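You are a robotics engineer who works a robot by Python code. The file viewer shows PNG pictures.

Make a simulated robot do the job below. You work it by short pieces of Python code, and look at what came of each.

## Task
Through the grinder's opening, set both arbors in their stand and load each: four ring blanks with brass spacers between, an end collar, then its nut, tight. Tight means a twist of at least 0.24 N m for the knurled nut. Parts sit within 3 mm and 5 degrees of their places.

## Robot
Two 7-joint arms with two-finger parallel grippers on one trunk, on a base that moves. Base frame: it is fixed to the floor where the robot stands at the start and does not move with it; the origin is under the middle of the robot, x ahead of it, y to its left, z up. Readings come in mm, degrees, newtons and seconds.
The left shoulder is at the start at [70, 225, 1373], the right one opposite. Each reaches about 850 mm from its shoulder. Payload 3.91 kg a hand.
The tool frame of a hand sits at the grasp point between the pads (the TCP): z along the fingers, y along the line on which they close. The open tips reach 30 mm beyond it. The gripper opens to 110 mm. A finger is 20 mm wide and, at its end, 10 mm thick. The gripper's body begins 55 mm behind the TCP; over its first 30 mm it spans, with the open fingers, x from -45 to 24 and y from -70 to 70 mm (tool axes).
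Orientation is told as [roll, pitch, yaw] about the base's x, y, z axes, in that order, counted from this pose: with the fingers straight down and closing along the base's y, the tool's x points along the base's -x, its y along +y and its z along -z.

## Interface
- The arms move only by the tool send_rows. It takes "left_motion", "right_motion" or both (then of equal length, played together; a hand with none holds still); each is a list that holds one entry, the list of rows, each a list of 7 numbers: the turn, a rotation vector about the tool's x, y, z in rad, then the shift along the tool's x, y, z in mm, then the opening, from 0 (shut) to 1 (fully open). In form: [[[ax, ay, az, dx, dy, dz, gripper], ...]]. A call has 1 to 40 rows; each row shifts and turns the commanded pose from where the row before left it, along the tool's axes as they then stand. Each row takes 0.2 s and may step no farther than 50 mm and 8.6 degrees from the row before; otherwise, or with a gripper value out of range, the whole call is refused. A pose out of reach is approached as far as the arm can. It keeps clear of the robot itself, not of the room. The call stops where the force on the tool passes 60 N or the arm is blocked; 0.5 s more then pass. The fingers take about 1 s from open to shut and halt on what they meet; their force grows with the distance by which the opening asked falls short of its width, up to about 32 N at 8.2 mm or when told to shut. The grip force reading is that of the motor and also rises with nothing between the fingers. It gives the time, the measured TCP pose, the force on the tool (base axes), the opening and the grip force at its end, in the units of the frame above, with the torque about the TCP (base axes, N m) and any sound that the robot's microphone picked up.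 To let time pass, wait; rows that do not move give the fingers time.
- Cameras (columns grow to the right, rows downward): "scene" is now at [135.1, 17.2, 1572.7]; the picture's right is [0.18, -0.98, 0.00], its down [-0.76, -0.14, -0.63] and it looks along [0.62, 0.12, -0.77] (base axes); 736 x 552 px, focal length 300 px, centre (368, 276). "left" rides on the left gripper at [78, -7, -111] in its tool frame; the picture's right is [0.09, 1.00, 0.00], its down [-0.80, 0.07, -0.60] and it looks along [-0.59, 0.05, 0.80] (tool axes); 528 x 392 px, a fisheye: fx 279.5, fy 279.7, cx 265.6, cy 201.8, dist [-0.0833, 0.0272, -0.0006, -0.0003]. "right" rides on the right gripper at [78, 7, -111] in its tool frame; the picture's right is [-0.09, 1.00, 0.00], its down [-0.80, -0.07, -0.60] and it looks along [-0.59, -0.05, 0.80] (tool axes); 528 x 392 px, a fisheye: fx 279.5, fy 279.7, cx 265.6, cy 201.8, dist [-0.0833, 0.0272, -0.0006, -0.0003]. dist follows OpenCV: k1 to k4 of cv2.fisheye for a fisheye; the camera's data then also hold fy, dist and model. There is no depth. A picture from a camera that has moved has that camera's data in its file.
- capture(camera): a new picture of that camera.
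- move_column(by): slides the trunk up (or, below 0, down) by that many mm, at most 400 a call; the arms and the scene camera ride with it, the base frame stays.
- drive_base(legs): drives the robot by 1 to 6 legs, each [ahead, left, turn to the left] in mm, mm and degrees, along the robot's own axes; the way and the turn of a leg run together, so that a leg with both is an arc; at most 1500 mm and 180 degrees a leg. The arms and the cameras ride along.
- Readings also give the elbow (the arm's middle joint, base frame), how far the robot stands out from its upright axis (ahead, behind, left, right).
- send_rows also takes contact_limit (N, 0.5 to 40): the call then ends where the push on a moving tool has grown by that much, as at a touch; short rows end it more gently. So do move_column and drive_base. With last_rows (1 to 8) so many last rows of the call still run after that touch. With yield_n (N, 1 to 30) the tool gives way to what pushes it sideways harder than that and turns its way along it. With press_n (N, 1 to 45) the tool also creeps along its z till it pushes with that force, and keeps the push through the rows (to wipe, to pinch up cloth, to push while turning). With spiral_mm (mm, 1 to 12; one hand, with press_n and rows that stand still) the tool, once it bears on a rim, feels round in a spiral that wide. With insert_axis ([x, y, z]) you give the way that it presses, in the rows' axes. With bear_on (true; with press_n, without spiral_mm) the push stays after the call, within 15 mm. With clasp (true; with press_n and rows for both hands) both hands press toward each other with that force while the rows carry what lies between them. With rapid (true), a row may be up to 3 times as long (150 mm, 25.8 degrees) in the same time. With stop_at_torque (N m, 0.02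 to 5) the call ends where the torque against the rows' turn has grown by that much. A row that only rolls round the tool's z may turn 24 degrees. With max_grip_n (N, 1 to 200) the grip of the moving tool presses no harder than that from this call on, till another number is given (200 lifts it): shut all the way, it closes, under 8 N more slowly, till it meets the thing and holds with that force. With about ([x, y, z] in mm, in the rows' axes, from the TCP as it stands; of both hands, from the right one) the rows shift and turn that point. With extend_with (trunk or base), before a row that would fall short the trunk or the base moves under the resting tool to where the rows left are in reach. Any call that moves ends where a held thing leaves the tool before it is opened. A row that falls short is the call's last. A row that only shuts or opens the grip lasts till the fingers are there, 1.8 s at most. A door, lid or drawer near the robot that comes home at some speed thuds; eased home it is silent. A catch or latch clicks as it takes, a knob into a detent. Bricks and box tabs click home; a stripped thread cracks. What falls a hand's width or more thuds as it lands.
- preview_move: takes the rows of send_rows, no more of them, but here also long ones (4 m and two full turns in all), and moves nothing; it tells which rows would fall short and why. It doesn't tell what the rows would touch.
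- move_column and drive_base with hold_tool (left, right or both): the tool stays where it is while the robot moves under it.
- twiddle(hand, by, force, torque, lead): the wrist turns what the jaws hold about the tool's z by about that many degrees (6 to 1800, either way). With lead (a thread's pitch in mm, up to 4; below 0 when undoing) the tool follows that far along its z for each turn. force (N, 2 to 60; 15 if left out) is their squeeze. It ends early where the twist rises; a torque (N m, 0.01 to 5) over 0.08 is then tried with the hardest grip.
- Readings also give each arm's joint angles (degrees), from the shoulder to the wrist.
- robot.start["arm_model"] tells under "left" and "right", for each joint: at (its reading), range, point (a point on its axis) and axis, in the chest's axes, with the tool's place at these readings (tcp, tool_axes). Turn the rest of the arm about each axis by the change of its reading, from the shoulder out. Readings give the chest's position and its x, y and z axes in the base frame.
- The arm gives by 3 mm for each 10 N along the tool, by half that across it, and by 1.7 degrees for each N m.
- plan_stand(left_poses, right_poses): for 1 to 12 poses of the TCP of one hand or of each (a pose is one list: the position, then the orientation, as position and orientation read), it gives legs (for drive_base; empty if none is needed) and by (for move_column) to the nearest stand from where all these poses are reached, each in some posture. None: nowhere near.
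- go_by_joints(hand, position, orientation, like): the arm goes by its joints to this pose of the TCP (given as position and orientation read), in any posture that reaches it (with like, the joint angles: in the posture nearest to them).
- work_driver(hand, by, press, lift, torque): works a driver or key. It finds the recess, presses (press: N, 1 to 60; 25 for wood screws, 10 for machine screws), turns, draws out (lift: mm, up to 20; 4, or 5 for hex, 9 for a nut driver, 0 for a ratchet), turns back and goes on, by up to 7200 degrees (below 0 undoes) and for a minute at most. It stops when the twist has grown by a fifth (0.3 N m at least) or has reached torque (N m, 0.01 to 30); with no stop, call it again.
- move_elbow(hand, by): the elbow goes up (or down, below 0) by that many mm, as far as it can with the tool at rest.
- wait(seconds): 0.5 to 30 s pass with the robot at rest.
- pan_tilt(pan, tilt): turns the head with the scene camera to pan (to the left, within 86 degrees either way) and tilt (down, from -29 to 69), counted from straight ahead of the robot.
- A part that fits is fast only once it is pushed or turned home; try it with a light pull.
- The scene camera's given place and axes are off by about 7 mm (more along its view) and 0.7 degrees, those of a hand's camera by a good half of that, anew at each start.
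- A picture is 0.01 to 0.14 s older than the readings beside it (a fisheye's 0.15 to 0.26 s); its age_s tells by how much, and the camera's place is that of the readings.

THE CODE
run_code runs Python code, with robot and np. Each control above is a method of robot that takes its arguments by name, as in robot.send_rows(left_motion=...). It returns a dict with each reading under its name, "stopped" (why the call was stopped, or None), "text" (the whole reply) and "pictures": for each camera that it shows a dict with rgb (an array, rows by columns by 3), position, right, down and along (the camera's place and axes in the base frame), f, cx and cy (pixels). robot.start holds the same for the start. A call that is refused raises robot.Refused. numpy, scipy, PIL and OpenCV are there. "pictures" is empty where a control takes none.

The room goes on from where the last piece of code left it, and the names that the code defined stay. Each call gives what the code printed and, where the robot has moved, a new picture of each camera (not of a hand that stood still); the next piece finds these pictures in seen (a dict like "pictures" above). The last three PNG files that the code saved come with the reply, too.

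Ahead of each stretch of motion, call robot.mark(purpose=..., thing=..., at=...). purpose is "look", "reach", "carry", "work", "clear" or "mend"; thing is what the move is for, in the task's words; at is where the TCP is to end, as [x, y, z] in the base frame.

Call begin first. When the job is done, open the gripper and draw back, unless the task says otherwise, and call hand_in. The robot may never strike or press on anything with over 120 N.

Request:
begin()

```text
The code runs in /workdir/runs/start0.
clock: 0.0
left_position: [484.1, 368.8, 1262.9]
left_orientation: [-0.1, 0.1, 0.0]
left_force: [0.3, -0.2, 0.5]
left_ft_torque: [0.0, -0.02, 0.0]
left_width: 110.1
left_finger_force: 0.0
left_joint angles: [-28.2, 135.7, 27.1, 95.9, -74.9, 37.7, 123.3]
left_elbow: [191.4, 429.7, 1559.1]
right_position: [370.8, -61.6, 999.4]
right_orientation: [-0.1, 0.1, 0.1]
right_force: [0.6, 1.7, -1.0]
right_ft_torque: [0.02, 0.01, 0.02]
right_width: 110.2
right_finger_force: 0.1
right_joint angles: [-6.0, -2.7, -23.3, 116.6, -12.8, -112.4, 34.9]
right_elbow: [56.3, -203.0, 1072.6]
trunk travel left (down, up): [-868.0, 72.0]
robot x, y, heading: [-0.0, 2.1, 0.2]
stands out: [535.0, 265.0, 510.0, 281.0]
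chest position: [4.7, 2.7, 1373.3]
chest axes: [[1.0, 0.0, -0.0031], [0.0, 1.0, -0.0014], [0.0031, 0.0014, 1.0]]
head pan, tilt: [10.6, 50.6]
at 0 s; pictures: scene, right, left
```

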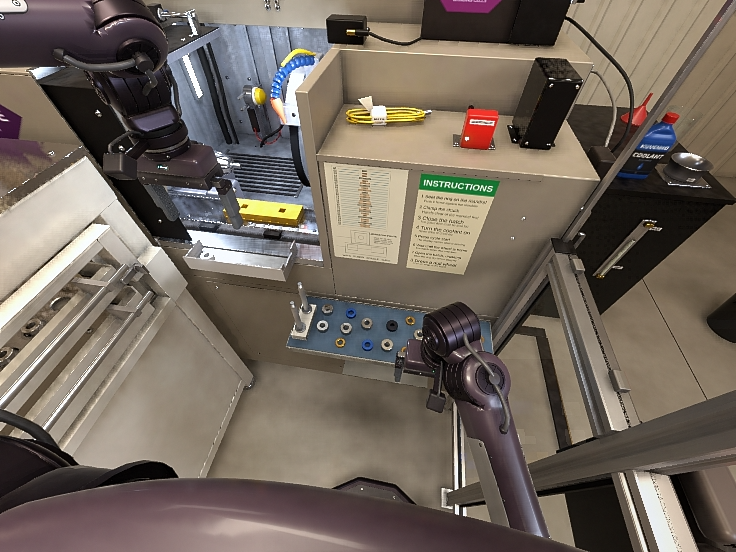

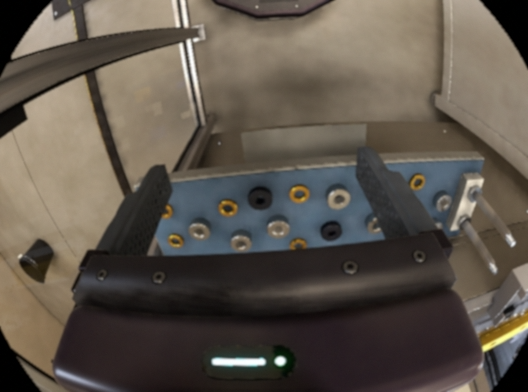

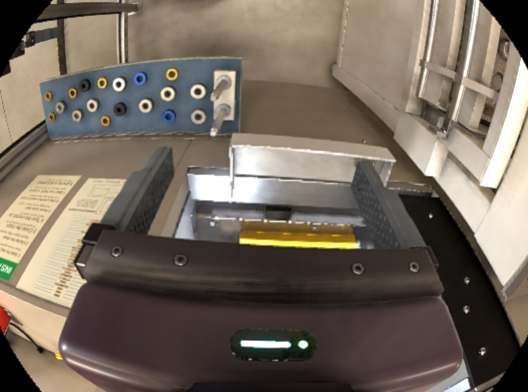

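```python
from PIL import Image
import cv2, os, json
print(os.getcwd(), os.listdir('.'))
st=robot.start
print(st.keys())
for k,p in st['pictures'].items():
    print(k,{a:(b if a!='rgb' else b.shape) for a,b in p.items()})
print(st['arm_model'])
def crop(p,x0,y0,x1,y1,s,name):
    im=Image.fromarray(p['rgb'][y0:y1,x0:x1]).resize((int((x1-x0)*s),int((y1-y0)*s)),Image.LANCZOS); im.save(name)
P=st['pictures']
crop(P['scene'],270,260,510,380,5,'a.png')
crop(P['scene'],130,20,350,300,4,'b.png')
crop(P['scene'],310,150,520,290,6,'c.png')
```

```text
/workdir/runs/start0 ['now.json', '.link', '.new', '.mark', '.shown', 'printed.txt', 'pics']
dict_keys(['stopped', 'text', 'clock', 'left_position', 'left_orientation', 'left_force', 'left_ft_torque', 'left_width', 'left_finger_force', 'left_joint angles', 'left_elbow', 'right_position', 'right_orientation', 'right_force', 'right_ft_torque', 'right_width', 'right_finger_force', 'right_joint angles', 'right_elbow', 'trunk travel left (down, up)', 'robot x, y, heading', 'stands out', 'chest position', 'chest axes', 'head pan, tilt', 'pictures', 'arm_model'])
scene {'position': array([ 135.1,   17.2, 1572.7]), 'right': array([ 1.837e-01, -9.830e-01,  8.000e-04]), 'down': array([-0.7616, -0.1429, -0.632 ]), 'along': array([ 0.6214,  0.1155, -0.7749]), 'f': 299.6, 'cx': 368.0, 'cy': 276.0, 'age_s': 0.032, 'rgb': (552, 736, 3)}
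right {'position': array([ 292.2,  -55.5, 1111.5]), 'right': array([ 0.0863,  0.9963, -0.0014]), 'down': array([ 0.8013, -0.0685,  0.5944]), 'along': array([ 0.592 , -0.0524, -0.8042]), 'f': 279.5, 'cx': 265.6, 'cy': 201.8, 'fy': 279.7, 'dist': array([-0.0833,  0.0272, -0.0006, -0.0003]), 'model': 'fisheye', 'age_s': 0.196, 'rgb': (392, 528, 3)}
left {'position': array([ 406.5,  362. , 1373.9]), 'right': array([-8.670e-02,  9.962e-01,  1.000e-04]), 'down': array([0.8016, 0.0697, 0.5937]), 'along': array([ 0.5914,  0.0516, -0.8047]), 'f': 279.5, 'cx': 265.6, 'cy': 201.8, 'fy': 279.7, 'dist': array([-0.0833,  0.0272, -0.0006, -0.0003]), 'model': 'fisheye', 'age_s': 0.216, 'rgb': (392, 528, 3)}
{'left': {'at': [-28.21, 135.68, 27.13, 95.9, -74.93, 37.69, 123.26], 'range': [[-66.0, 170.0], [-23.0, 147.0], [-147.0, 147.0], [2.0, 144.0], [-84.0, 84.0], [-115.0, 115.0], [-172.0, 172.0]], 'point': [[65.8, 153.0, 0.6], [65.8, 223.0, 0.7], [96.0, 285.8, 57.6], [185.3, 425.8, 187.7], [449.2, 326.2, 142.5], [474.7, 364.6, 83.3], [475.0, 364.7, 28.3]], 'axis': [[0.0, -1.0, -0.0014], [0.8827, 0.0007, -0.47], [-0.3362, -0.6978, -0.6325], [0.1102, 0.6378, -0.7623], [-0.4306, -0.6606, -0.615], [-0.8363, 0.5483, -0.0033], [-0.0052, -0.0019, 1.0]], 'slides': [False, False, False, False, False, False, False], 'tcp': [475.7, 365.0, -106.7], 'tool_axes': [[-1.0, -0.0002, -0.0052], [-0.0002, 1.0, 0.0019], [0.0052, 0.0019, -1.0]]}, 'right': {'at': [-6.04, -2.68, -23.33, 116.56, -12.81, -112.45, 34.85], 'range': [[-66.0, 170.0], [-23.0, 147.0], [-147.0, 147.0], [2.0, 144.0], [-84.0, 84.0], [-115.0, 115.0], [-172.0, 172.0]], 'point': [[65.8, -157.0, 0.2], [65.8, -227.0, 0.1], [56.6, -222.7, -89.4], [53.5, -204.6, -299.5], [306.2, -105.5, -210.4], [362.9, -65.9, -181.4], [363.2, -65.8, -236.4]], 'axis':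 [[0.0, -1.0, -0.0014], [-0.9948, -0.0002, 0.1021], [-0.102, 0.0481, -0.9936], [0.3896, -0.9171, -0.0844], [0.3181, 0.22, -0.9222], [0.5715, -0.8206, 0.0014], [0.0052, 0.0019, -1.0]], 'slides': [False, False, False, False, False, False, False], 'tcp': [363.9, -65.6, -371.4], 'tool_axes': [[-1.0, 0.0, -0.0052], [0.0, 1.0, 0.0019], [0.0052, 0.0019, -1.0]]}}
at 0 s; pictures: a.png, b.png, c.png
```

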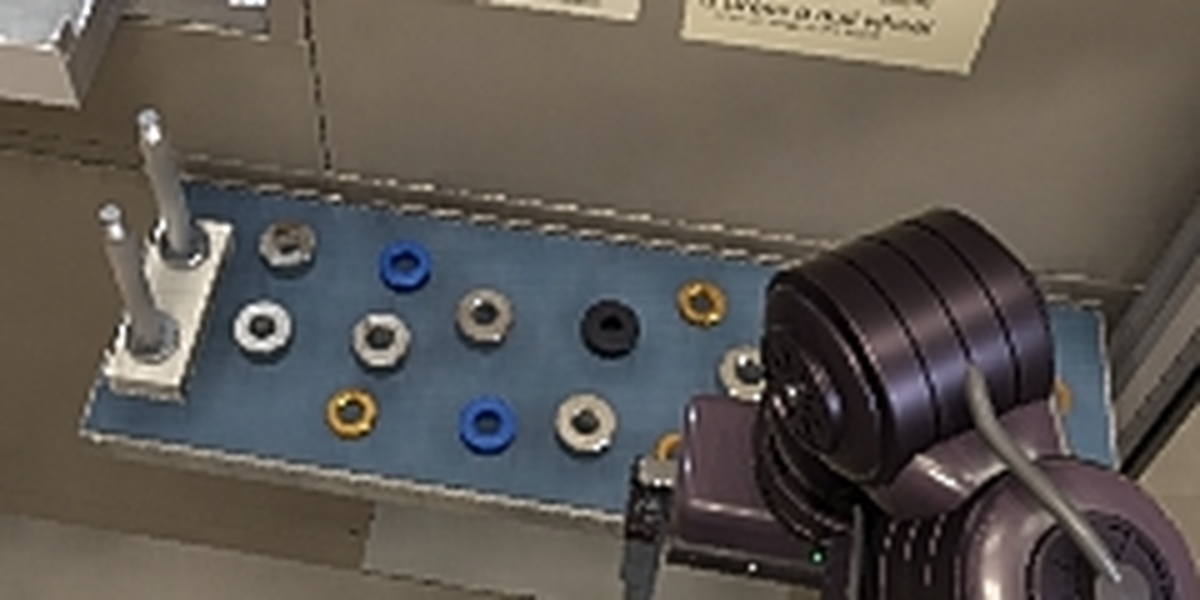

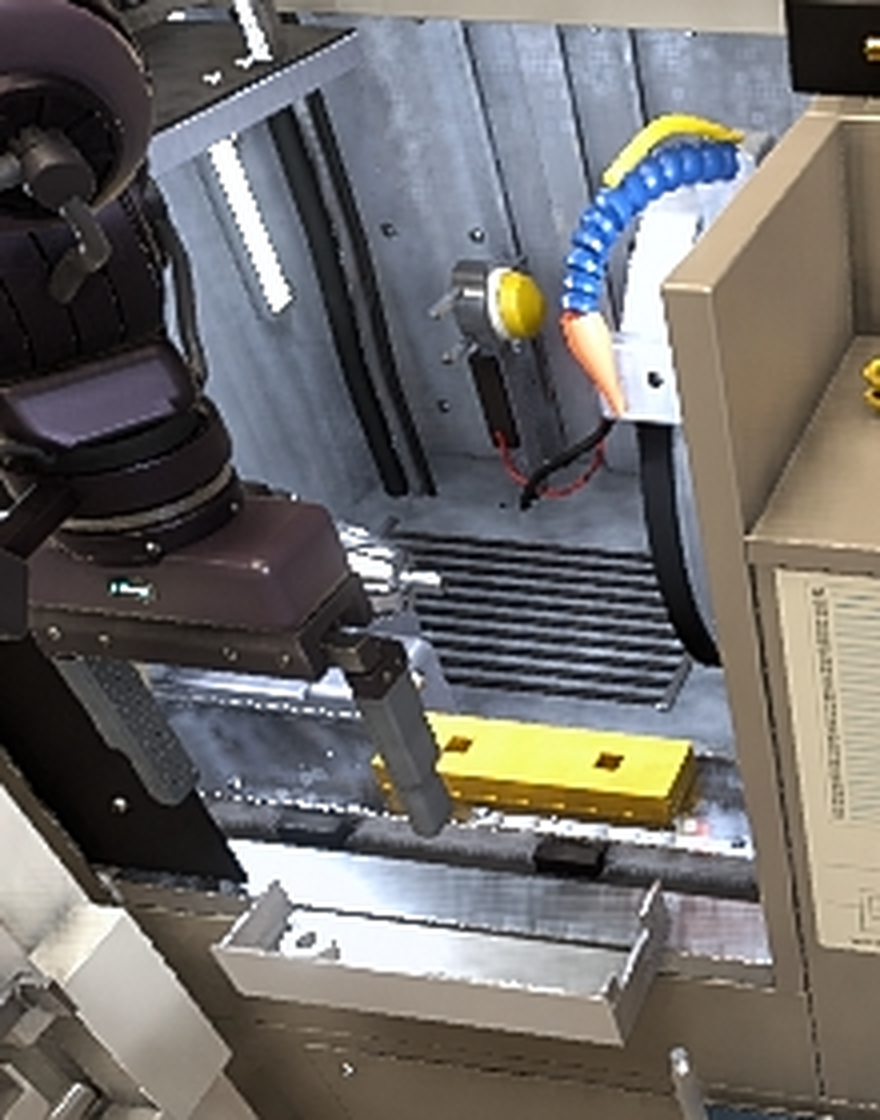

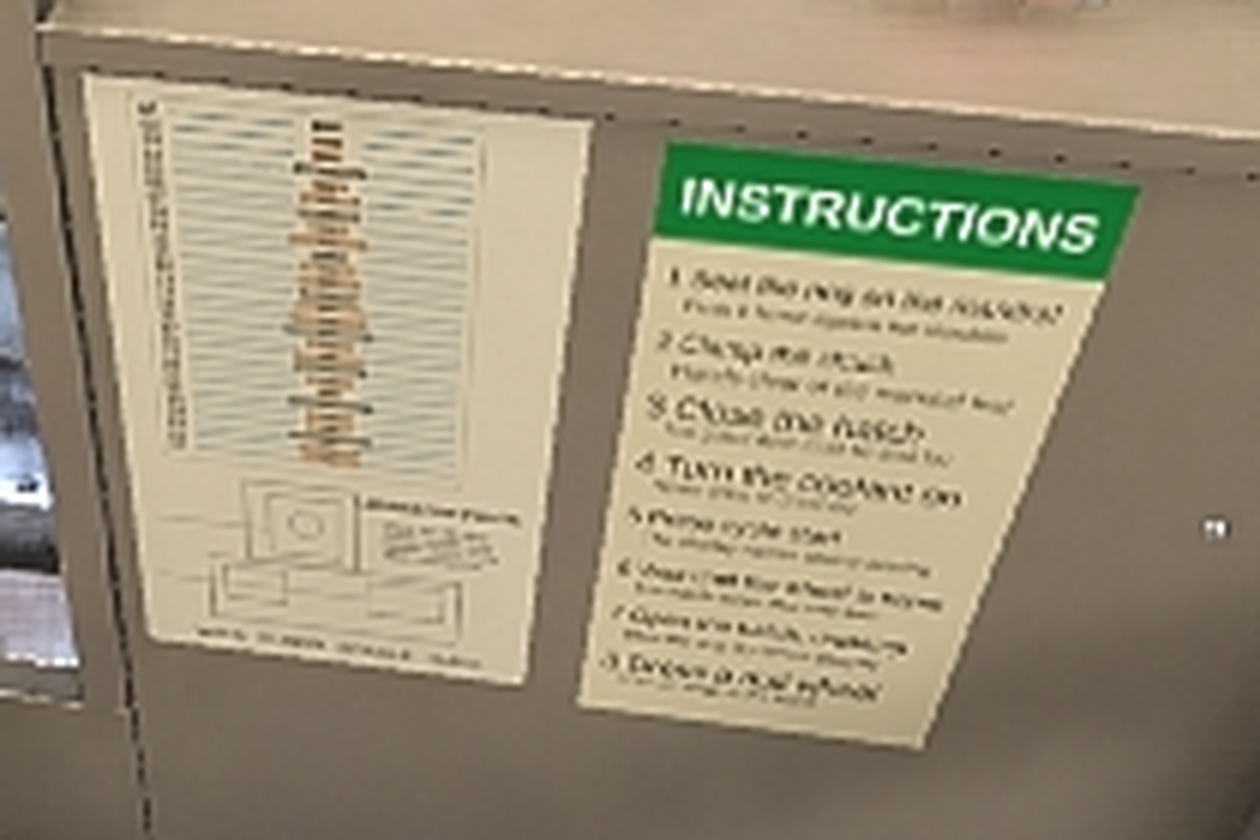

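```python
crop(P['left'],30,45,260,150,6,'a.png')
crop(P['right'],140,140,528,290,4,'b.png')
crop(P['left'],160,120,440,270,5,'c.png')
print(open('now.json').read()[:1500]); print(os.listdir('pics'))
```

```text
{"scene": "pics/001_scene", "right": "pics/001_right", "left": "pics/001_left"}
['001_scene.png', '001_right.png', '000_scene.png', '000_left.json', '001_right.json', '000_left.png', '000_scene.json', '000_right.png', '001_left.png', '001_left.json', '001_scene.json', '000_right.json']
at 0 s; pictures: a.png, b.png, c.png
```

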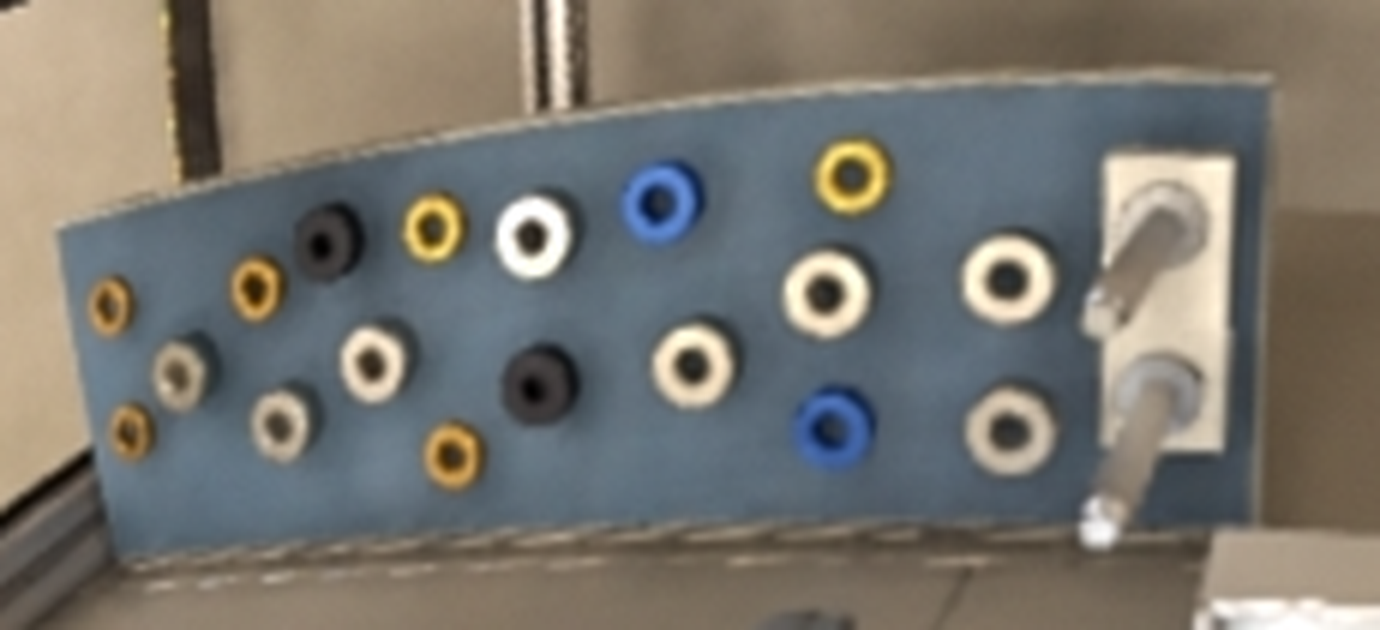

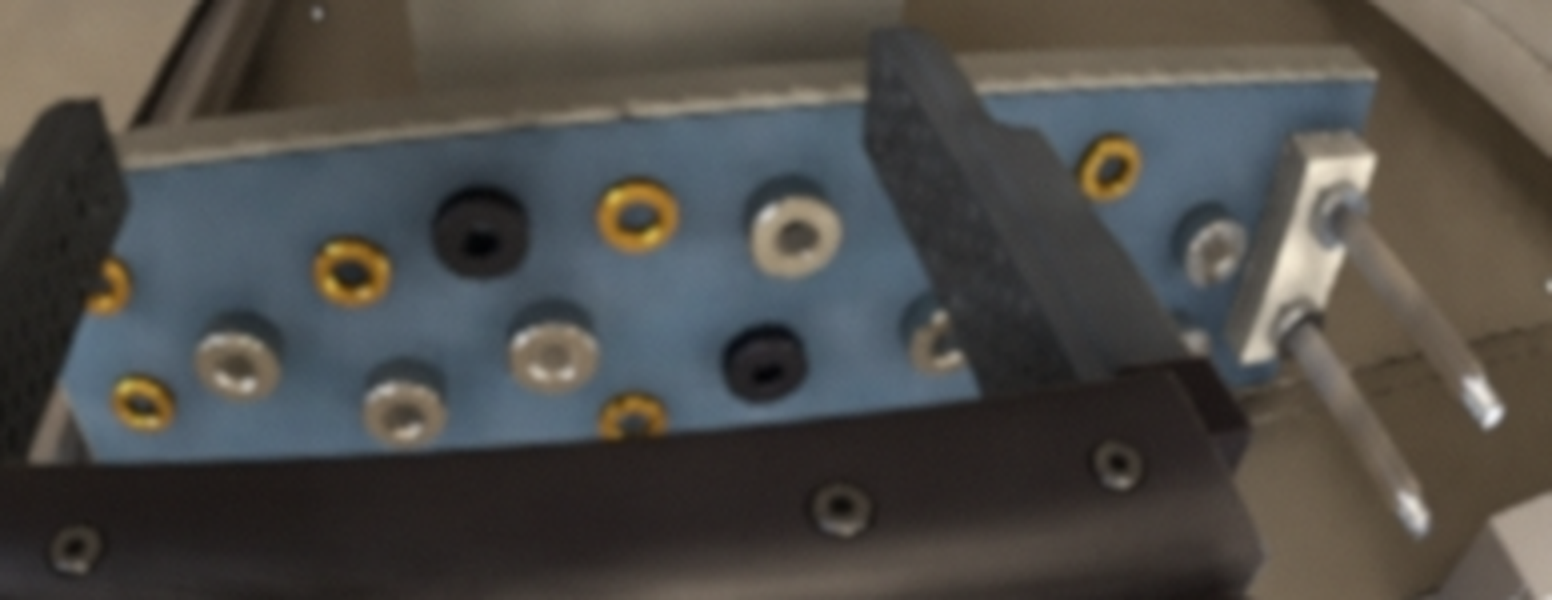

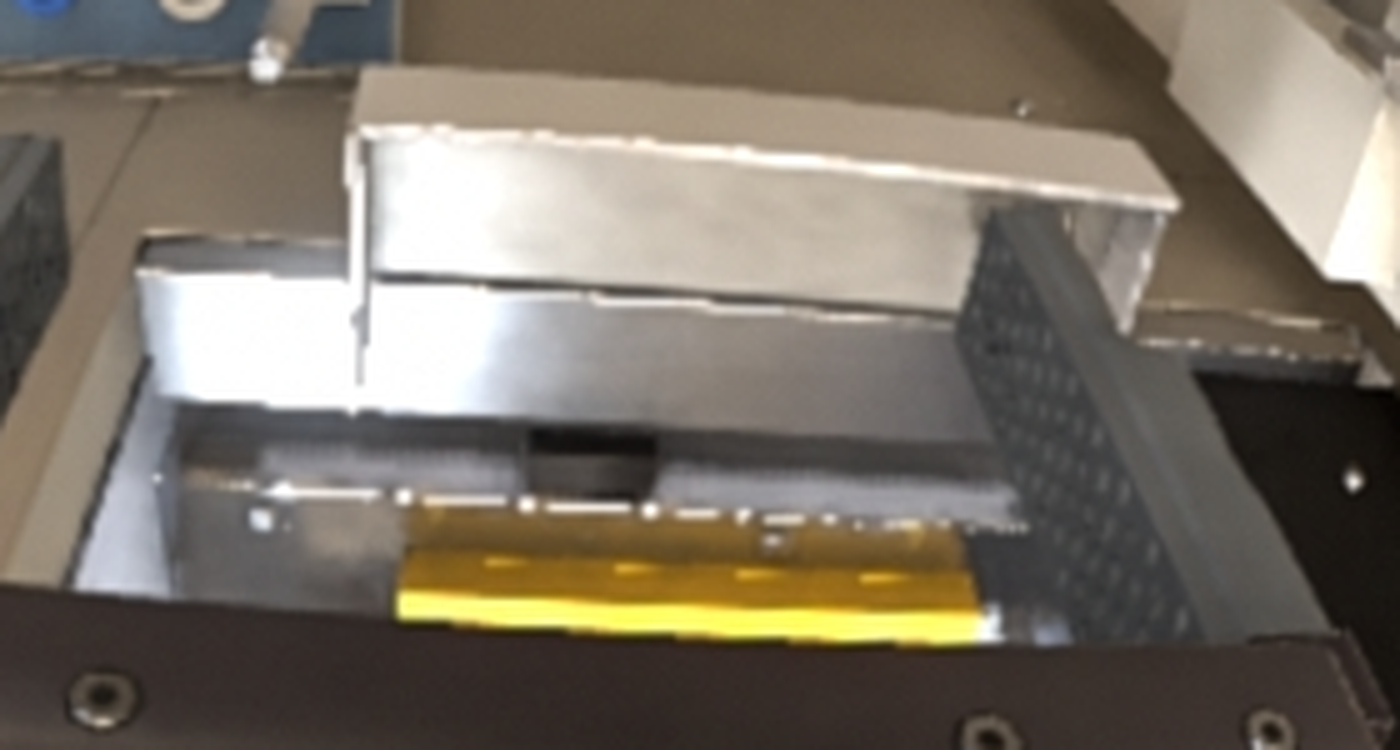

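```python
from scipy.spatial.transform import Rotation as Rot
from scipy.optimize import least_squares
np.set_printoptions(precision=2,suppress=True,linewidth=160)
def camR(p):
    R=np.array([p['right'],p['down'],p['along']],float).T
    u,s,vt=np.linalg.svd(R); return u@vt
def ray_c(p,u,v):
    if 'dist' in p:
        x=(u-p['cx'])/p['f']; y=(v-p['cy'])/p['fy']; td=np.hypot(x,y); t=td
        k=p['dist']
        for i in range(20):
            f=t*(1+k[0]*t**2+k[1]*t**4+k[2]*t**6+k[3]*t**8)-td
            t-=f/(1+3*k[0]*t**2+5*k[1]*t**4+7*k[2]*t**6+9*k[3]*t**8)
        s=np.sin(t)/max(td,1e-9); d=np.array([x*s,y*s,np.cos(t)])
    else:
        d=np.array([(u-p['cx'])/p['f'],(v-p['cy'])/p['f'],1.]); d/=np.linalg.norm(d)
    return d
def ray(p,u,v): return np.array(p['position'],float), camR(p)@ray_c(p,u,v)
def proj(p,X):
    X=np.atleast_2d(np.array(X,float)); c=(X-p['position'])@camR(p)
    if 'dist' in p:
        r=np.hypot(c[:,0],c[:,1]); t=np.arctan2(r,c[:,2]); k=p['dist']
        td=t*(1+k[0]*t**2+k[1]*t**4+k[2]*t**6+k[3]*t**8); s=td/np.maximum(r,1e-9)
        o=np.stack([p['cx']+p['f']*c[:,0]*s,p['cy']+p['fy']*c[:,1]*s],1)
    else: o=np.stack([p['cx']+p['f']*c[:,0]/c[:,2],p['cy']+p['f']*c[:,1]/c[:,2]],1)
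    return o
def tri(obs):
    A=np.zeros((3,3));b=np.zeros(3);rs=[]
    for p,u,v in obs:
        o,d=ray(p,u,v);M=np.eye(3)-np.outer(d,d);A+=M;b+=M@o;rs.append((o,M))
    X=np.linalg.solve(A,b); return X,[round(float(np.linalg.norm(M@(X-o))),1) for o,M in rs]
def onz(p,u,v,z):
    o,d=ray(p,u,v); return o+d*(z-o[2])/d[2]
def onx(p,u,v,x):
    o,d=ray(p,u,v); return o+d*(x-o[0])/d[0]
def ony(p,u,v,y):
    o,d=ray(p,u,v); return o+d*(y-o[1])/d[1]
S0=lambda u,v:(P['scene'],270+u/5-.5,260+v/5-.5)
L0=lambda u,v:(P['left'],30+u/6-.5,45+v/6-.5)
R0=lambda u,v:(P['right'],140+u/4-.5,140+v/4-.5)
obs={
'B1':[S0(288,241),L0(1010,432)],
'B2':[S0(262,326),L0(1008,280),R0(1215,252)],
'B3':[S0(381,338),L0(826,293)],
'B4':[S0(484,314),L0(692,366),R0(940,342)],
'B5':[S0(585,421),L0(532,236),R0(796,237)],
'B6':[S0(747,369),L0(373,365),R0(553,357)],
'B7':[L0(280,426),R0(403,415)],
'B8':[L0(179,376),R0(236,364)],
'S1':[S0(351,412),L0(851,176),R0(1110,169)],
'S2':[S0(702,302),L0(453,456),R0(633,422)],
'S3':[L0(433,229),R0(638,216)],
'S4':[L0(255,289),R0(352,272)],
'S5':[L0(129,432),R0(143,404)],
'S6':[L0(109,306),R0(102,285)],
'C1':[S0(405,265),L0(832,430)],
'C2':[S0(487,423),L0(659,203)],
'N1':[S0(611,324),L0(535,388),R0(766,370)],
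'N2':[L0(322,244),R0(481,240)],
'A1top':[S0(110,213),L0(1101,318),R0(1490,412)],
'A2top':[S0(149,120),L0(1098,528),R0(1416,524)],
'A1fl':[S0(152,338),L0(1163,220),R0(1340,210)],
'A2fl':[S0(183,244),L0(1158,390),R0(1297,328)],
'shelfFL':[S0(82,432),L0(1272,76),R0(1375,76)],
}
for k,o in obs.items(): print(k,*tri(o))
Sb=lambda u,v:(P['scene'],130+u/4-.5,20+v/4-.5)
Lc=lambda u,v:(P['left'],160+u/5-.5,120+v/5-.5)
print('stand FR top',*tri([Sb(668,793),Lc(398,594)]))
print('stand FL top',*tri([Sb(375,762),Lc(978,612)]))
print('tray FR top',*tri([Sb(612,1000),Lc(358,130)]))
print('tray FL top',*tri([Sb(215,947),Lc(1178,207)]))
print('open R bottom',*tri([Sb(775,985),Lc(143,235)]))
```

```text
B1 [607.38 231.35 803.15] [0.8, 0.8]
B2 [552.02 229.33 794.2 ] [3.9, 1.6, 2.9]
B3 [552.92 160.38 802.05] [0.7, 0.7]
B4 [584.74 100.07 794.11] [5.6, 1.6, 5.3]
B5 [525.03  31.98 797.28] [4.3, 1.2, 4.3]
B6 [573.24 -56.3  798.06] [5.3, 1.5, 5.8]
B7 [ 598.68 -120.89  796.01] [3.8, 3.8]
B8 [ 568.83 -183.39  794.36] [3.6, 3.6]
S1 [512.25 165.91 785.1 ] [3.9, 1.4, 3.2]
S2 [620.77 -26.23 787.48] [4.6, 1.5, 5.5]
S3 [520.07 -26.91 784.52] [2.1, 2.1]
S4 [ 535.08 -132.2   785.53] [2.6, 2.6]
S5 [ 595.09 -233.44  787.52] [3.9, 3.9]
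S6 [ 529.85 -230.74  789.37] [3.5, 3.5]
C1 [609.45 158.72 794.89] [1.4, 1.4]
C2 [514.57  90.02 796.07] [1.0, 1.0]
N1 [590.38  25.8  795.33] [4.4, 1.6, 4.8]
N2 [518.14 -82.37 794.16] [2.9, 2.9]
A1top [527.32 287.65 933.36] [2.4, 1.1, 1.5]
A2top [591.84 287.81 930.7 ] [3.8, 1.6, 2.5]
A1fl [524.76 286.84 808.34] [2.6, 1.3, 1.7]
A2fl [589.17 287.72 809.52] [3.8, 1.8, 3.1]
shelfFL [475.25 318.08 776.1 ] [2.6, 1.5, 2.4]
stand FR top [ 762.91  344.4  1007.7 ] [0.5, 0.5]
stand FL top [ 748.36  561.52 1016.02] [0.2, 0.2]
tray FR top [588.84 325.3  984.5 ] [1.3, 1.3]
tray FL top [585.47 603.36 983.01] [2.2, 2.2]
open R bottom [657.29 241.74 939.34] [0.8, 0.8]
at 0 s; pictures: none, as the robot has not moved
```

```python
crop(P['scene'],0,0,368,300,4,'a.png')
crop(P['scene'],0,130,736,552,2,'b.png')
for nm,uv in dict(openRB=(323.5,266),openRtop=(307,155),wallTopFront=(297,91),wallTopBack=(332,46),ledgeFL=(317,154),ledgeFR=(599,179)).items():
    print(nm,onx(P['scene'],*uv,657))
for nm,uv in dict(h1=Sb(458,744),h2=Sb(610,761),FR=Sb(668,793),BR=Sb(692,742),BL=Sb(430,714),FL=Sb(375,762)).items():
    print(nm,onz(*uv,1010))
```

```text
openRB [657.   241.51 937.57]
openRtop [ 657.    235.74 1268.42]
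wallTopFront [ 657.    234.63 1381.08]
wallTopBack [ 657.    168.52 1444.96]
ledgeFL [ 657.    214.89 1272.59]
ledgeFR [ 657.   -290.95 1278.24]
h1 [ 785.86  516.51 1010.  ]
h2 [ 787.86  397.34 1010.  ]
FR [ 761.13  343.19 1010.  ]
BR [ 820.55  344.98 1010.  ]
BL [ 816.32  553.89 1010.  ]
FL [ 754.72  567.34 1010.  ]
at 0 s; pictures: a.png, b.png
```

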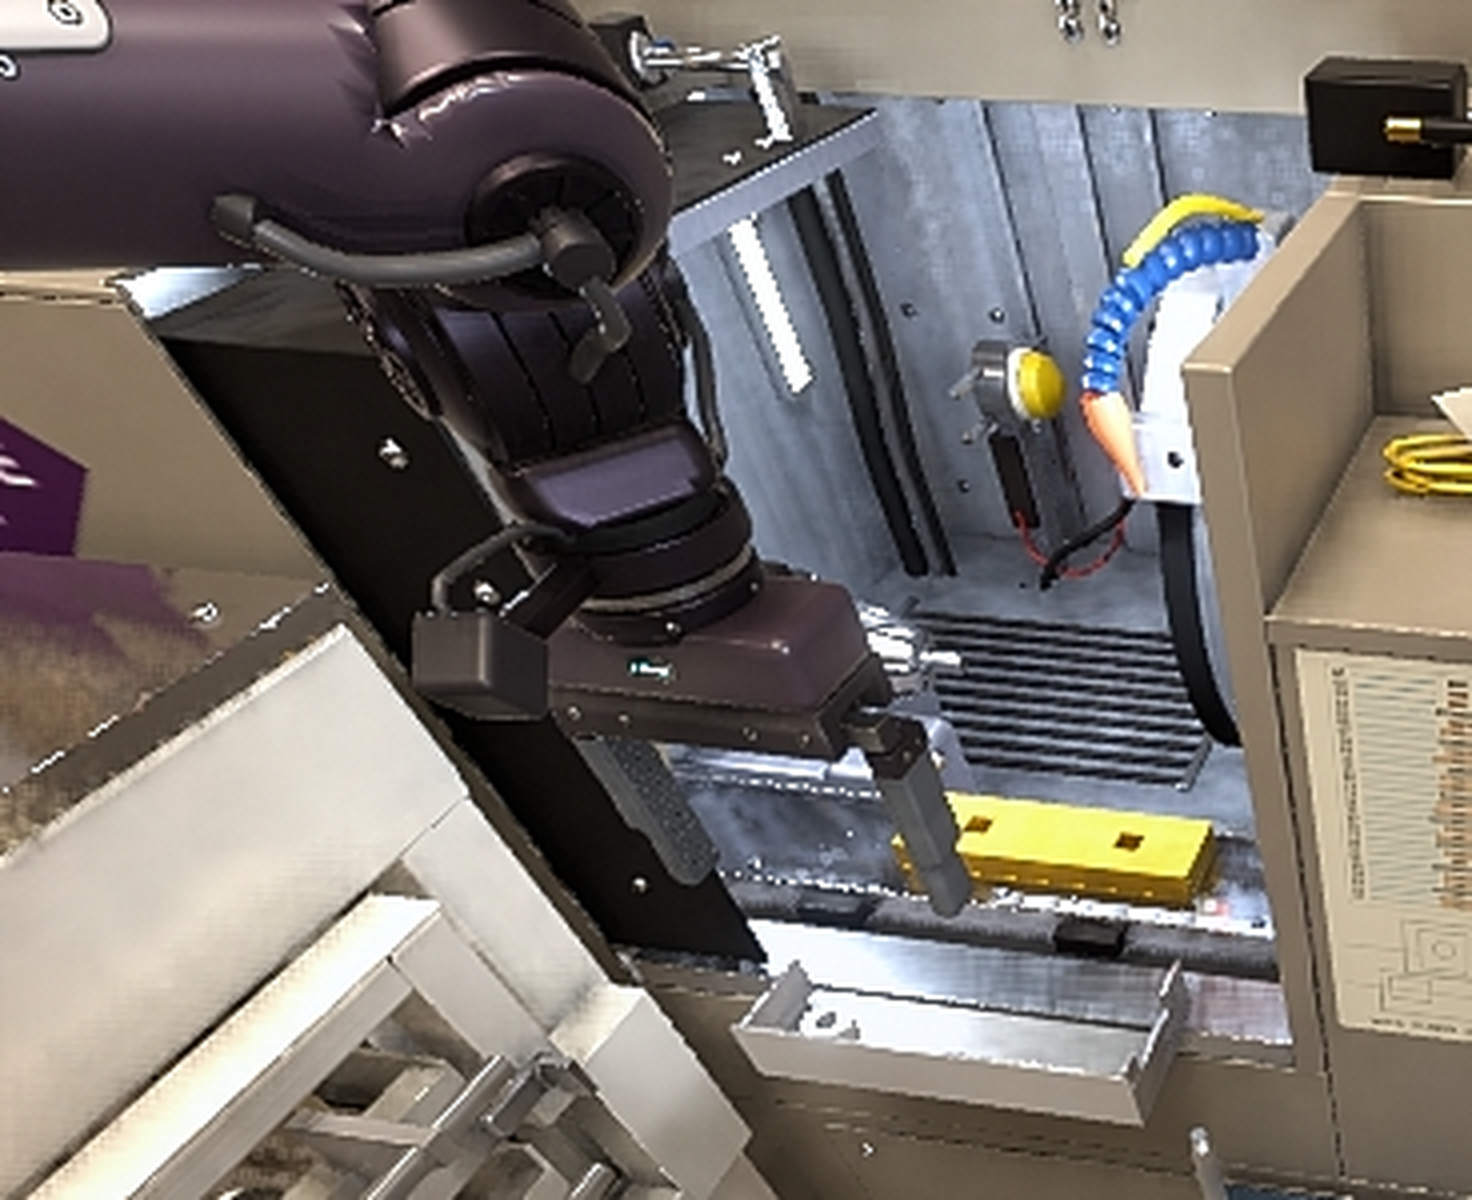

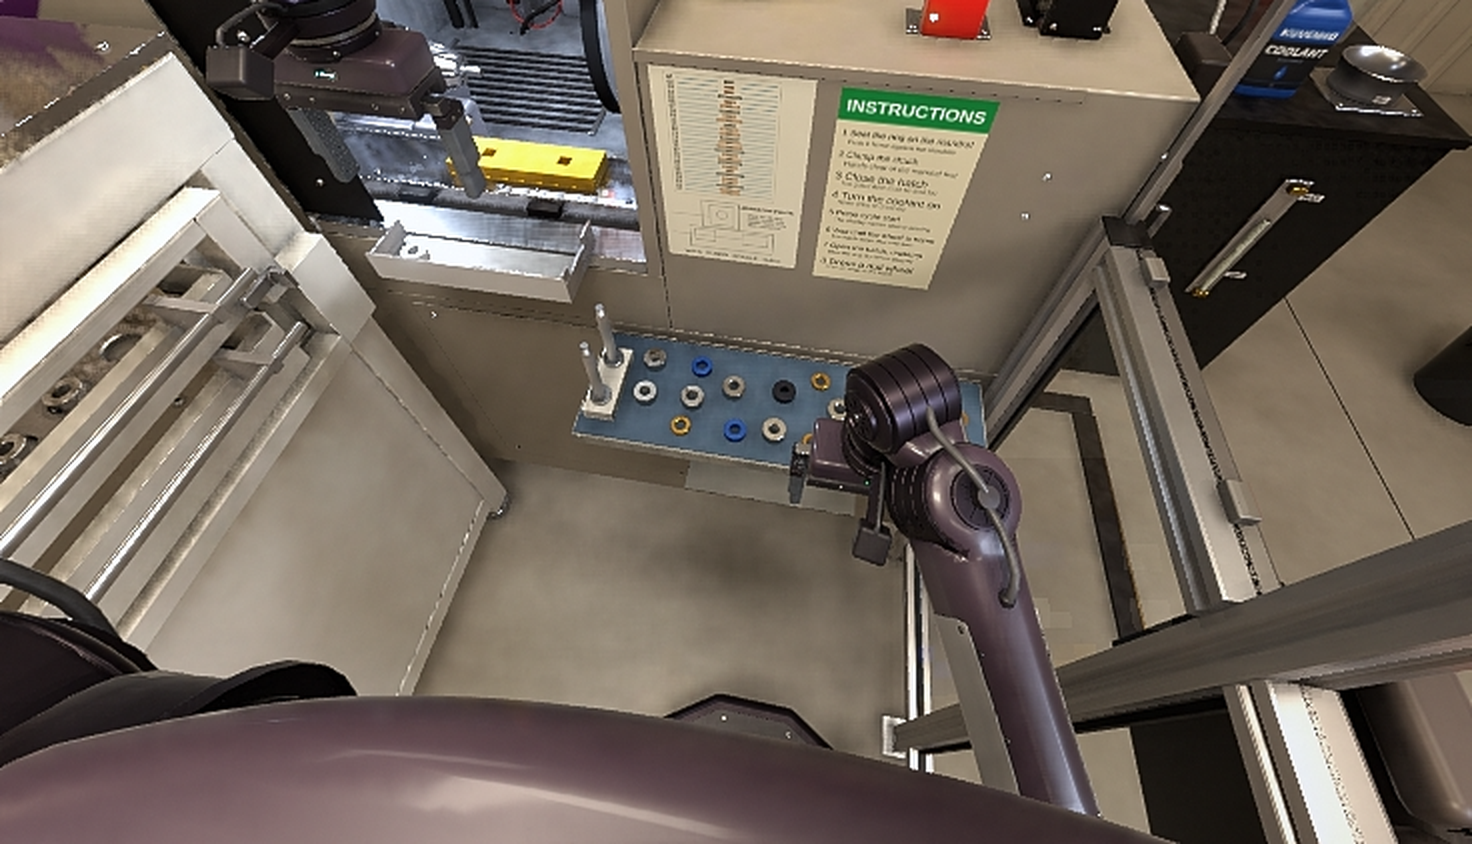

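```python
s=P['scene']
print('ledge back left',onz(s,343.7,103.5,1272))
print('wall top back',ony(s,333,45,236), ony(s,340,50,215), ony(s,297,91,236))
for x in (790,800,820,850): print('top edge',x,onx(s,327,28.5,x),onx(s,200,23,x))
print('door left bottom',onx(s,190,240,670),'opening LB',onx(s,155,243,657),'left top',onx(s,28,71,657))
print('fence foot',onz(s,445,497,0),onz(s,458,410,0),'left machine foot',onz(s,250,385,0),onz(s,208,476,0))
print('base front',onz(s,361,477,250))
print('door top corner',ony(s,219,28,600),ony(s,219,28,640), ony(s,168,54,600),ony(s,168,54,640))
import inspect
print([m for m in dir(robot) if not m.startswith('_')])
```

```text
ledge back left [ 899.53  220.18 1272.  ]
wall top back [ 897.98  236.   1387.83] [ 874.96  215.   1385.52] [ 660.3   236.   1379.87]
top edge 790 [ 790.    213.89 1437.55] [ 790.    461.12 1436.46]
top edge 800 [ 800.    216.89 1435.48] [ 800.    467.9  1434.38]
top edge 820 [ 820.    222.9  1431.35] [ 820.    481.45 1430.22]
top edge 850 [ 850.    231.91 1425.16] [ 850.    501.79 1423.97]
door left bottom [670.   652.13 953.02] opening LB [657.   771.04 931.64] left top [ 657.    759.65 1380.84]
fence foot [ 270.45 -290.17    0.  ] [ 634.77 -345.26    0.  ] left machine foot [560.58 722.3    0.  ] [154.61 733.18   0.  ]
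base front [252.18  64.21 250.  ]
door top corner [1071.04  600.   1369.35] [1135.28  640.   1355.39] [ 841.14  600.   1368.73] [ 889.6   640.   1354.73]
['Refused', 'start']
at 0 s; pictures: none, as the robot has not moved
```

```python
print('door front top',onx(s,38,85,670),'door top on z',onz(s,168,54,1360),onz(s,219,28,1360))
print('left machine top', ony(s,86,156,722), ony(s,117,198,722), ony(s,187,284,722), ony(s,161,247,722),ony(s,0,200,722))
print('fence', onx(s,562,245,640), ony(s,562,245,-320), ony(s,736,395,-310))
AM=st['arm_model']
def fk(h,q,full=False):
    m=AM[h]; R=np.eye(3); t=np.zeros(3); pts=[];ax=[]
    for i in range(7):
        a=np.array(m['axis'][i]); a=a/np.linalg.norm(a); p=np.array(m['point'][i])
        pts.append(R@p+t); ax.append(R@a)
        Ri=Rot.from_rotvec(a*np.radians(q[i]-m['at'][i])).as_matrix()
        t=R@(p-Ri@p)+t; R=R@Ri
    T=R@np.array(m['tcp'])+t; A=R@np.array(m['tool_axes']).T
    return (T,A,np.array(pts),np.array(ax)) if full else (T,A)
R0m=np.diag([-1.,1,-1])
def ori2R(o): return Rot.from_euler('xyz',o,degrees=True).as_matrix()@R0m
def R2ori(R): return Rot.from_matrix(R@R0m.T).as_euler('xyz',degrees=True)
def ik(h,pos,Rt,q0,n=80,mid=0.02):
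    rg=np.array(AM[h]['range']); lo=rg[:,0]+3; hi=rg[:,1]-3; q=np.clip(np.array(q0,float),lo,hi)
    for it in range(n):
        T,A,pts,ax=fk(h,q,True)
        e=np.r_[pos-T,200*Rot.from_matrix(Rt@A.T).as_rotvec()]
        if np.linalg.norm(e)<0.3: break
        J=np.vstack([np.cross(ax,T-pts).T,200*ax.T])
        w=np.ones(7)
        for k in range(2):
            Jw=J*w; dq=w*(Jw.T@np.linalg.solve(Jw@Jw.T+100*np.eye(6),e)); dq=np.degrees(dq)
            bad=((q<=lo+1e-6)&(dq<0))|((q>=hi-1e-6)&(dq>0))
            if not bad.any(): break
            w[bad]=0
        m=np.abs(dq).max()
        if m>15: dq*=15/m
        q=np.clip(q+dq,lo,hi)
    return q,np.linalg.norm(e)
print(fk('left',st['left_joint angles'])[0]+st['chest position'])
parts={k:tri(o)[0] for k,o in obs.items()}
poses=[[787,517,1040,0,-30,0],[787,397,1040,0,-30,0],[787,517,1170,0,0,0],[787,397,1170,0,0,0],[595,-233,810,0,-30,-40],[530,-230,810,0,-30,-40],[518,-82,815,0,0,0],[512,166,810,0,-30,0],[525,287,910,0,0,0]]
print(ori2R([0,-30,0]))
r=robot.plan_stand(left_poses=poses); print(r['text'])
```

```text
door front top [ 670.    779.58 1352.21] door top on z [ 871.35  624.94 1360.  ] [1114.06  626.79 1360.  ]
left machine top [ 618.81  722.   1237.27] [ 615.77  722.   1131.53] [624.66 722.   781.23] [630.42 722.   950.  ] [ 440.51  722.   1253.47]
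fence [ 640.   -294.81 1135.71] [ 680.76 -320.   1100.43] [ 290.22 -310.   1280.73]
[ 480.44  367.73 1266.59]
[[-0.87  0.    0.5 ]
 [ 0.    1.    0.  ]
 [-0.5   0.   -0.87]]
legs: [[300.0, 0.0, 0.0], [0.0, 0.0, -30.0]]
by: 0.0
at 0 s; pictures: scene
```

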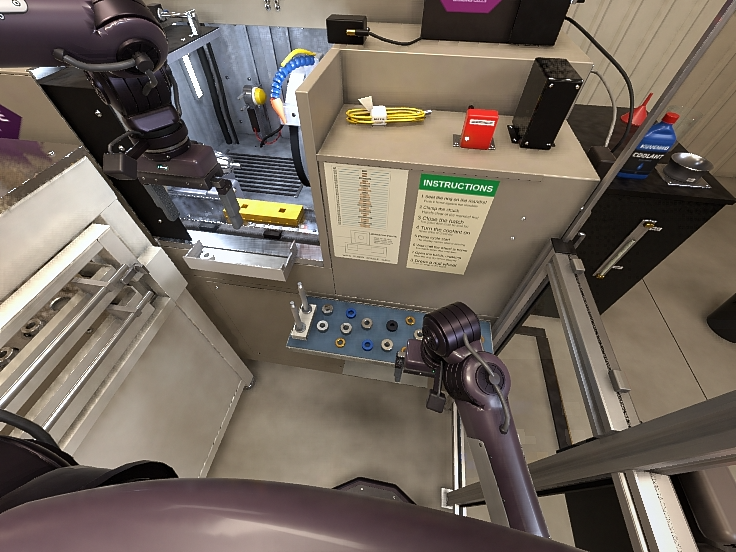

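```python
BOX={'wallR':([657,-400,0],[1500,240,1275]),'side':([657,212,0],[900,240,1388]),'low':([657,-400,0],[1500,1200,945]),
'door':([657,622,0],[1500,1200,1388]),'upper':([895,-400,1410],[1500,1200,2200]),'tray':([583,322,925],[690,606,995]),
'leftm':([-500,720,0],[660,1500,1270]),'fence':([-1000,-400,0],[700,-292,2200]),'shelf':([473,-265,750],[660,320,782]),'ledge':([690,-300,1270],[900,215,1460])}
def boxd(p):
    best=(1e9,None)
    for k,(a,b) in BOX.items():
        d=np.linalg.norm(np.maximum(np.maximum(np.array(a)-p,p-np.array(b)),0),axis=-1).min()
        if d<best[0]: best=(d,k)
    return best
def Rz(a): return Rot.from_euler('z',a,degrees=True).as_matrix()
def toolR(tilt,yaw): return ori2R([0,-tilt,yaw])
def armclear(h,q,cp,cR):
    T,A,pts,ax=fk(h,q,True); W=pts@cR.T+cp
    seg=np.vstack([np.linspace(W[i],W[j],6) for i,j in ((1,3),(3,4),(4,5),(5,6))])
    return boxd(seg),W
def selfd(h,q):
    T,A,pts,ax=fk(h,q,True)
    seg=np.vstack([np.linspace(pts[i],pts[j],6) for i,j in ((3,4),(4,5),(5,6))]+[np.linspace(pts[6],T,4)])
    a=np.array([-100,-140,-900]);b=np.array([150,140,80])
    return np.linalg.norm(np.maximum(np.maximum(a-seg,seg-b),0),axis=-1).min()
rng=np.random.default_rng(0)
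def sols(h,pos,R,cp,cR,n=12):
    rg=np.array(AM[h]['range']); out=[]
    for i in range(n):
        q0=rg[:,0]+(rg[:,1]-rg[:,0])*rng.uniform(.15,.85,7)
        q,e=ik(h,cR.T@(np.array(pos)-cp),cR.T@R,q0,n=50)
        if e<1:
            mg=np.minimum(q-rg[:,0],rg[:,1]-q).min(); c,W=armclear(h,q,cp,cR)
            out.append((round(mg),round(c[0]),c[1],round(selfd(h,q)),q.round(0),W[3].round(0)))
    return sorted(out,key=lambda o:-o[0])
import time
t0=time.time()
cp=np.array([250,60,1300.]);cR=Rz(-10)
for pos,tl,yw in (([787,517,1040],30,10),([787,517,1170],0,10),([595,-233,810],30,-50),([512,166,810],30,-20),([518,-82,815],0,-40)):
    print(pos)
    for o in sols('left',pos,toolR(tl,yw),cp,cR)[:6]: print('  ',o)
print(time.time()-t0)
```

```text
[787, 517, 1040]
   (26, 109, 'door', 380, array([ 102.,   99., -106.,  104.,  -58.,  -15.,  111.]), array([ 381.,  567., 1290.]))
   (23, 107, 'door', 381, array([ 118.,  100., -120.,  103.,  -61.,  -16.,  109.]), array([ 379.,  567., 1276.]))
   (9, 92, 'door', 363, array([-19.,  67.,  33., 101., -75., -28., 100.]), array([ 384.,  547., 1194.]))
   (7, 10, 'side', 229, array([  90.,   -5.,   94.,  100.,   77.,  -30., -162.]), array([ 648.,  208., 1299.]))
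   (4, 107, 'door', 381, array([-62.,  80.,  61., 103., -61., -16., 109.]), array([ 379.,  567., 1276.]))
   (3, 10, 'wallR', 227, array([  85.,   -6.,   90.,   99.,   81.,  -33., -161.]), array([ 647.,  206., 1277.]))
[787, 517, 1170]
   (4, 105, 'door', 254, array([149.,  18., 140.,  88.,  13.,  57., 168.]), array([ 526.,  344., 1535.]))
   (3, 105, 'door', 333, array([-28., 125.,  15.,  75., -81.,  34., 111.]), array([ 494.,  489., 1448.]))
   (3, 82, 'side', 231, array([ 121.,    7.,  104.,   75.,   81.,   34., -151.]), array([ 616.,  279., 1448.]))
   (3, 82, 'side', 231, array([ 121.,    7.,  104.,   75.,   81.,   34., -151.]), array([ 616.,  279., 1448.]))
   (3, 105, 'door', 253, array([149.,  18., 140.,  88.,  14.,  57., 169.]), array([ 526.,  343., 1535.]))
[595, -233, 810]
   (16, 105, 'wallR', 76, array([ 31.,  -7., -78.,  68., -16., -56.,  58.]), array([ 496.,  188., 1049.]))
   (15, 98, 'wallR', 121, array([ 43.,  -8., -91.,  66., -29., -50.,  85.]), array([ 543.,  174., 1087.]))
   (10, 80, 'wallR', 159, array([  59.,  -13., -109.,   65.,  -37.,  -38.,  113.]), array([ 577.,  140., 1146.]))
   (3, 106, 'wallR', 0, array([  4., -20., -53.,  67.,  25., -53., -12.]), array([ 364.,  147., 1026.]))
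   (3, 105, 'wallR', 0, array([  4., -20., -53.,  67.,  25., -53., -12.]), array([ 364.,  147., 1026.]))
[512, 166, 810]
   (20, 147, 'shelf', 25, array([  17.,   58., -103.,  124.,   44.,  -54.,   49.]), array([ 443.,  502., 1134.]))
   (19, 147, 'shelf', 25, array([-21.,  53., -61., 125.,  37., -48.,  30.]), array([ 332.,  504., 1115.]))
   (17, 147, 'shelf', 25, array([  42.,   54., -130.,  124.,   46.,  -58.,   62.]), array([ 510.,  478., 1152.]))
   (11, 147, 'shelf', 25, array([-55.,  13., -19., 126.,  16., -39.,  -5.]), array([ 139.,  366., 1115.]))
   (3, 135, 'tray', 25, array([  55.,   48., -144.,  124.,   45.,  -61.,   73.]), array([ 551.,  451., 1167.]))
   (3, 147, 'shelf', 0, array([-60., -20.,  -4., 126.,  -1., -38., -28.]), array([ 104.,  207., 1144.]))
[518, -82, 815]
   (21, 139, 'wallR', 0, array([  3.,  -2., -63.,  91.,  33., -94.,   0.]), array([ 375.,  239., 1002.]))
   (19, 139, 'wallR', 0, array([  6.,  -4., -68.,  86.,  59., -95., -21.]), array([ 387.,  221., 1006.]))
   (12, 53, 'wallR', 139, array([  63.,   -5., -106.,   83.,  -72.,  -25.,  148.]), array([ 604.,  181., 1159.]))
   (11, 55, 'wallR', 139, array([  61.,   -4., -105.,   83.,  -73.,  -27.,  147.]), array([ 602.,  183., 1154.]))
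   (7, 95, 'wallR', 0, array([  4., -11., -38.,  82., -77., -96.,  86.]), array([ 376.,  195., 1010.]))
   (4, 139, 'wallR', 0, array([  9.,  -8., -71.,  81.,  80., -96., -39.]), array([ 397.,  201., 1011.]))
2.5283634662628174
at 0 s; pictures: none, as the robot has not moved
```

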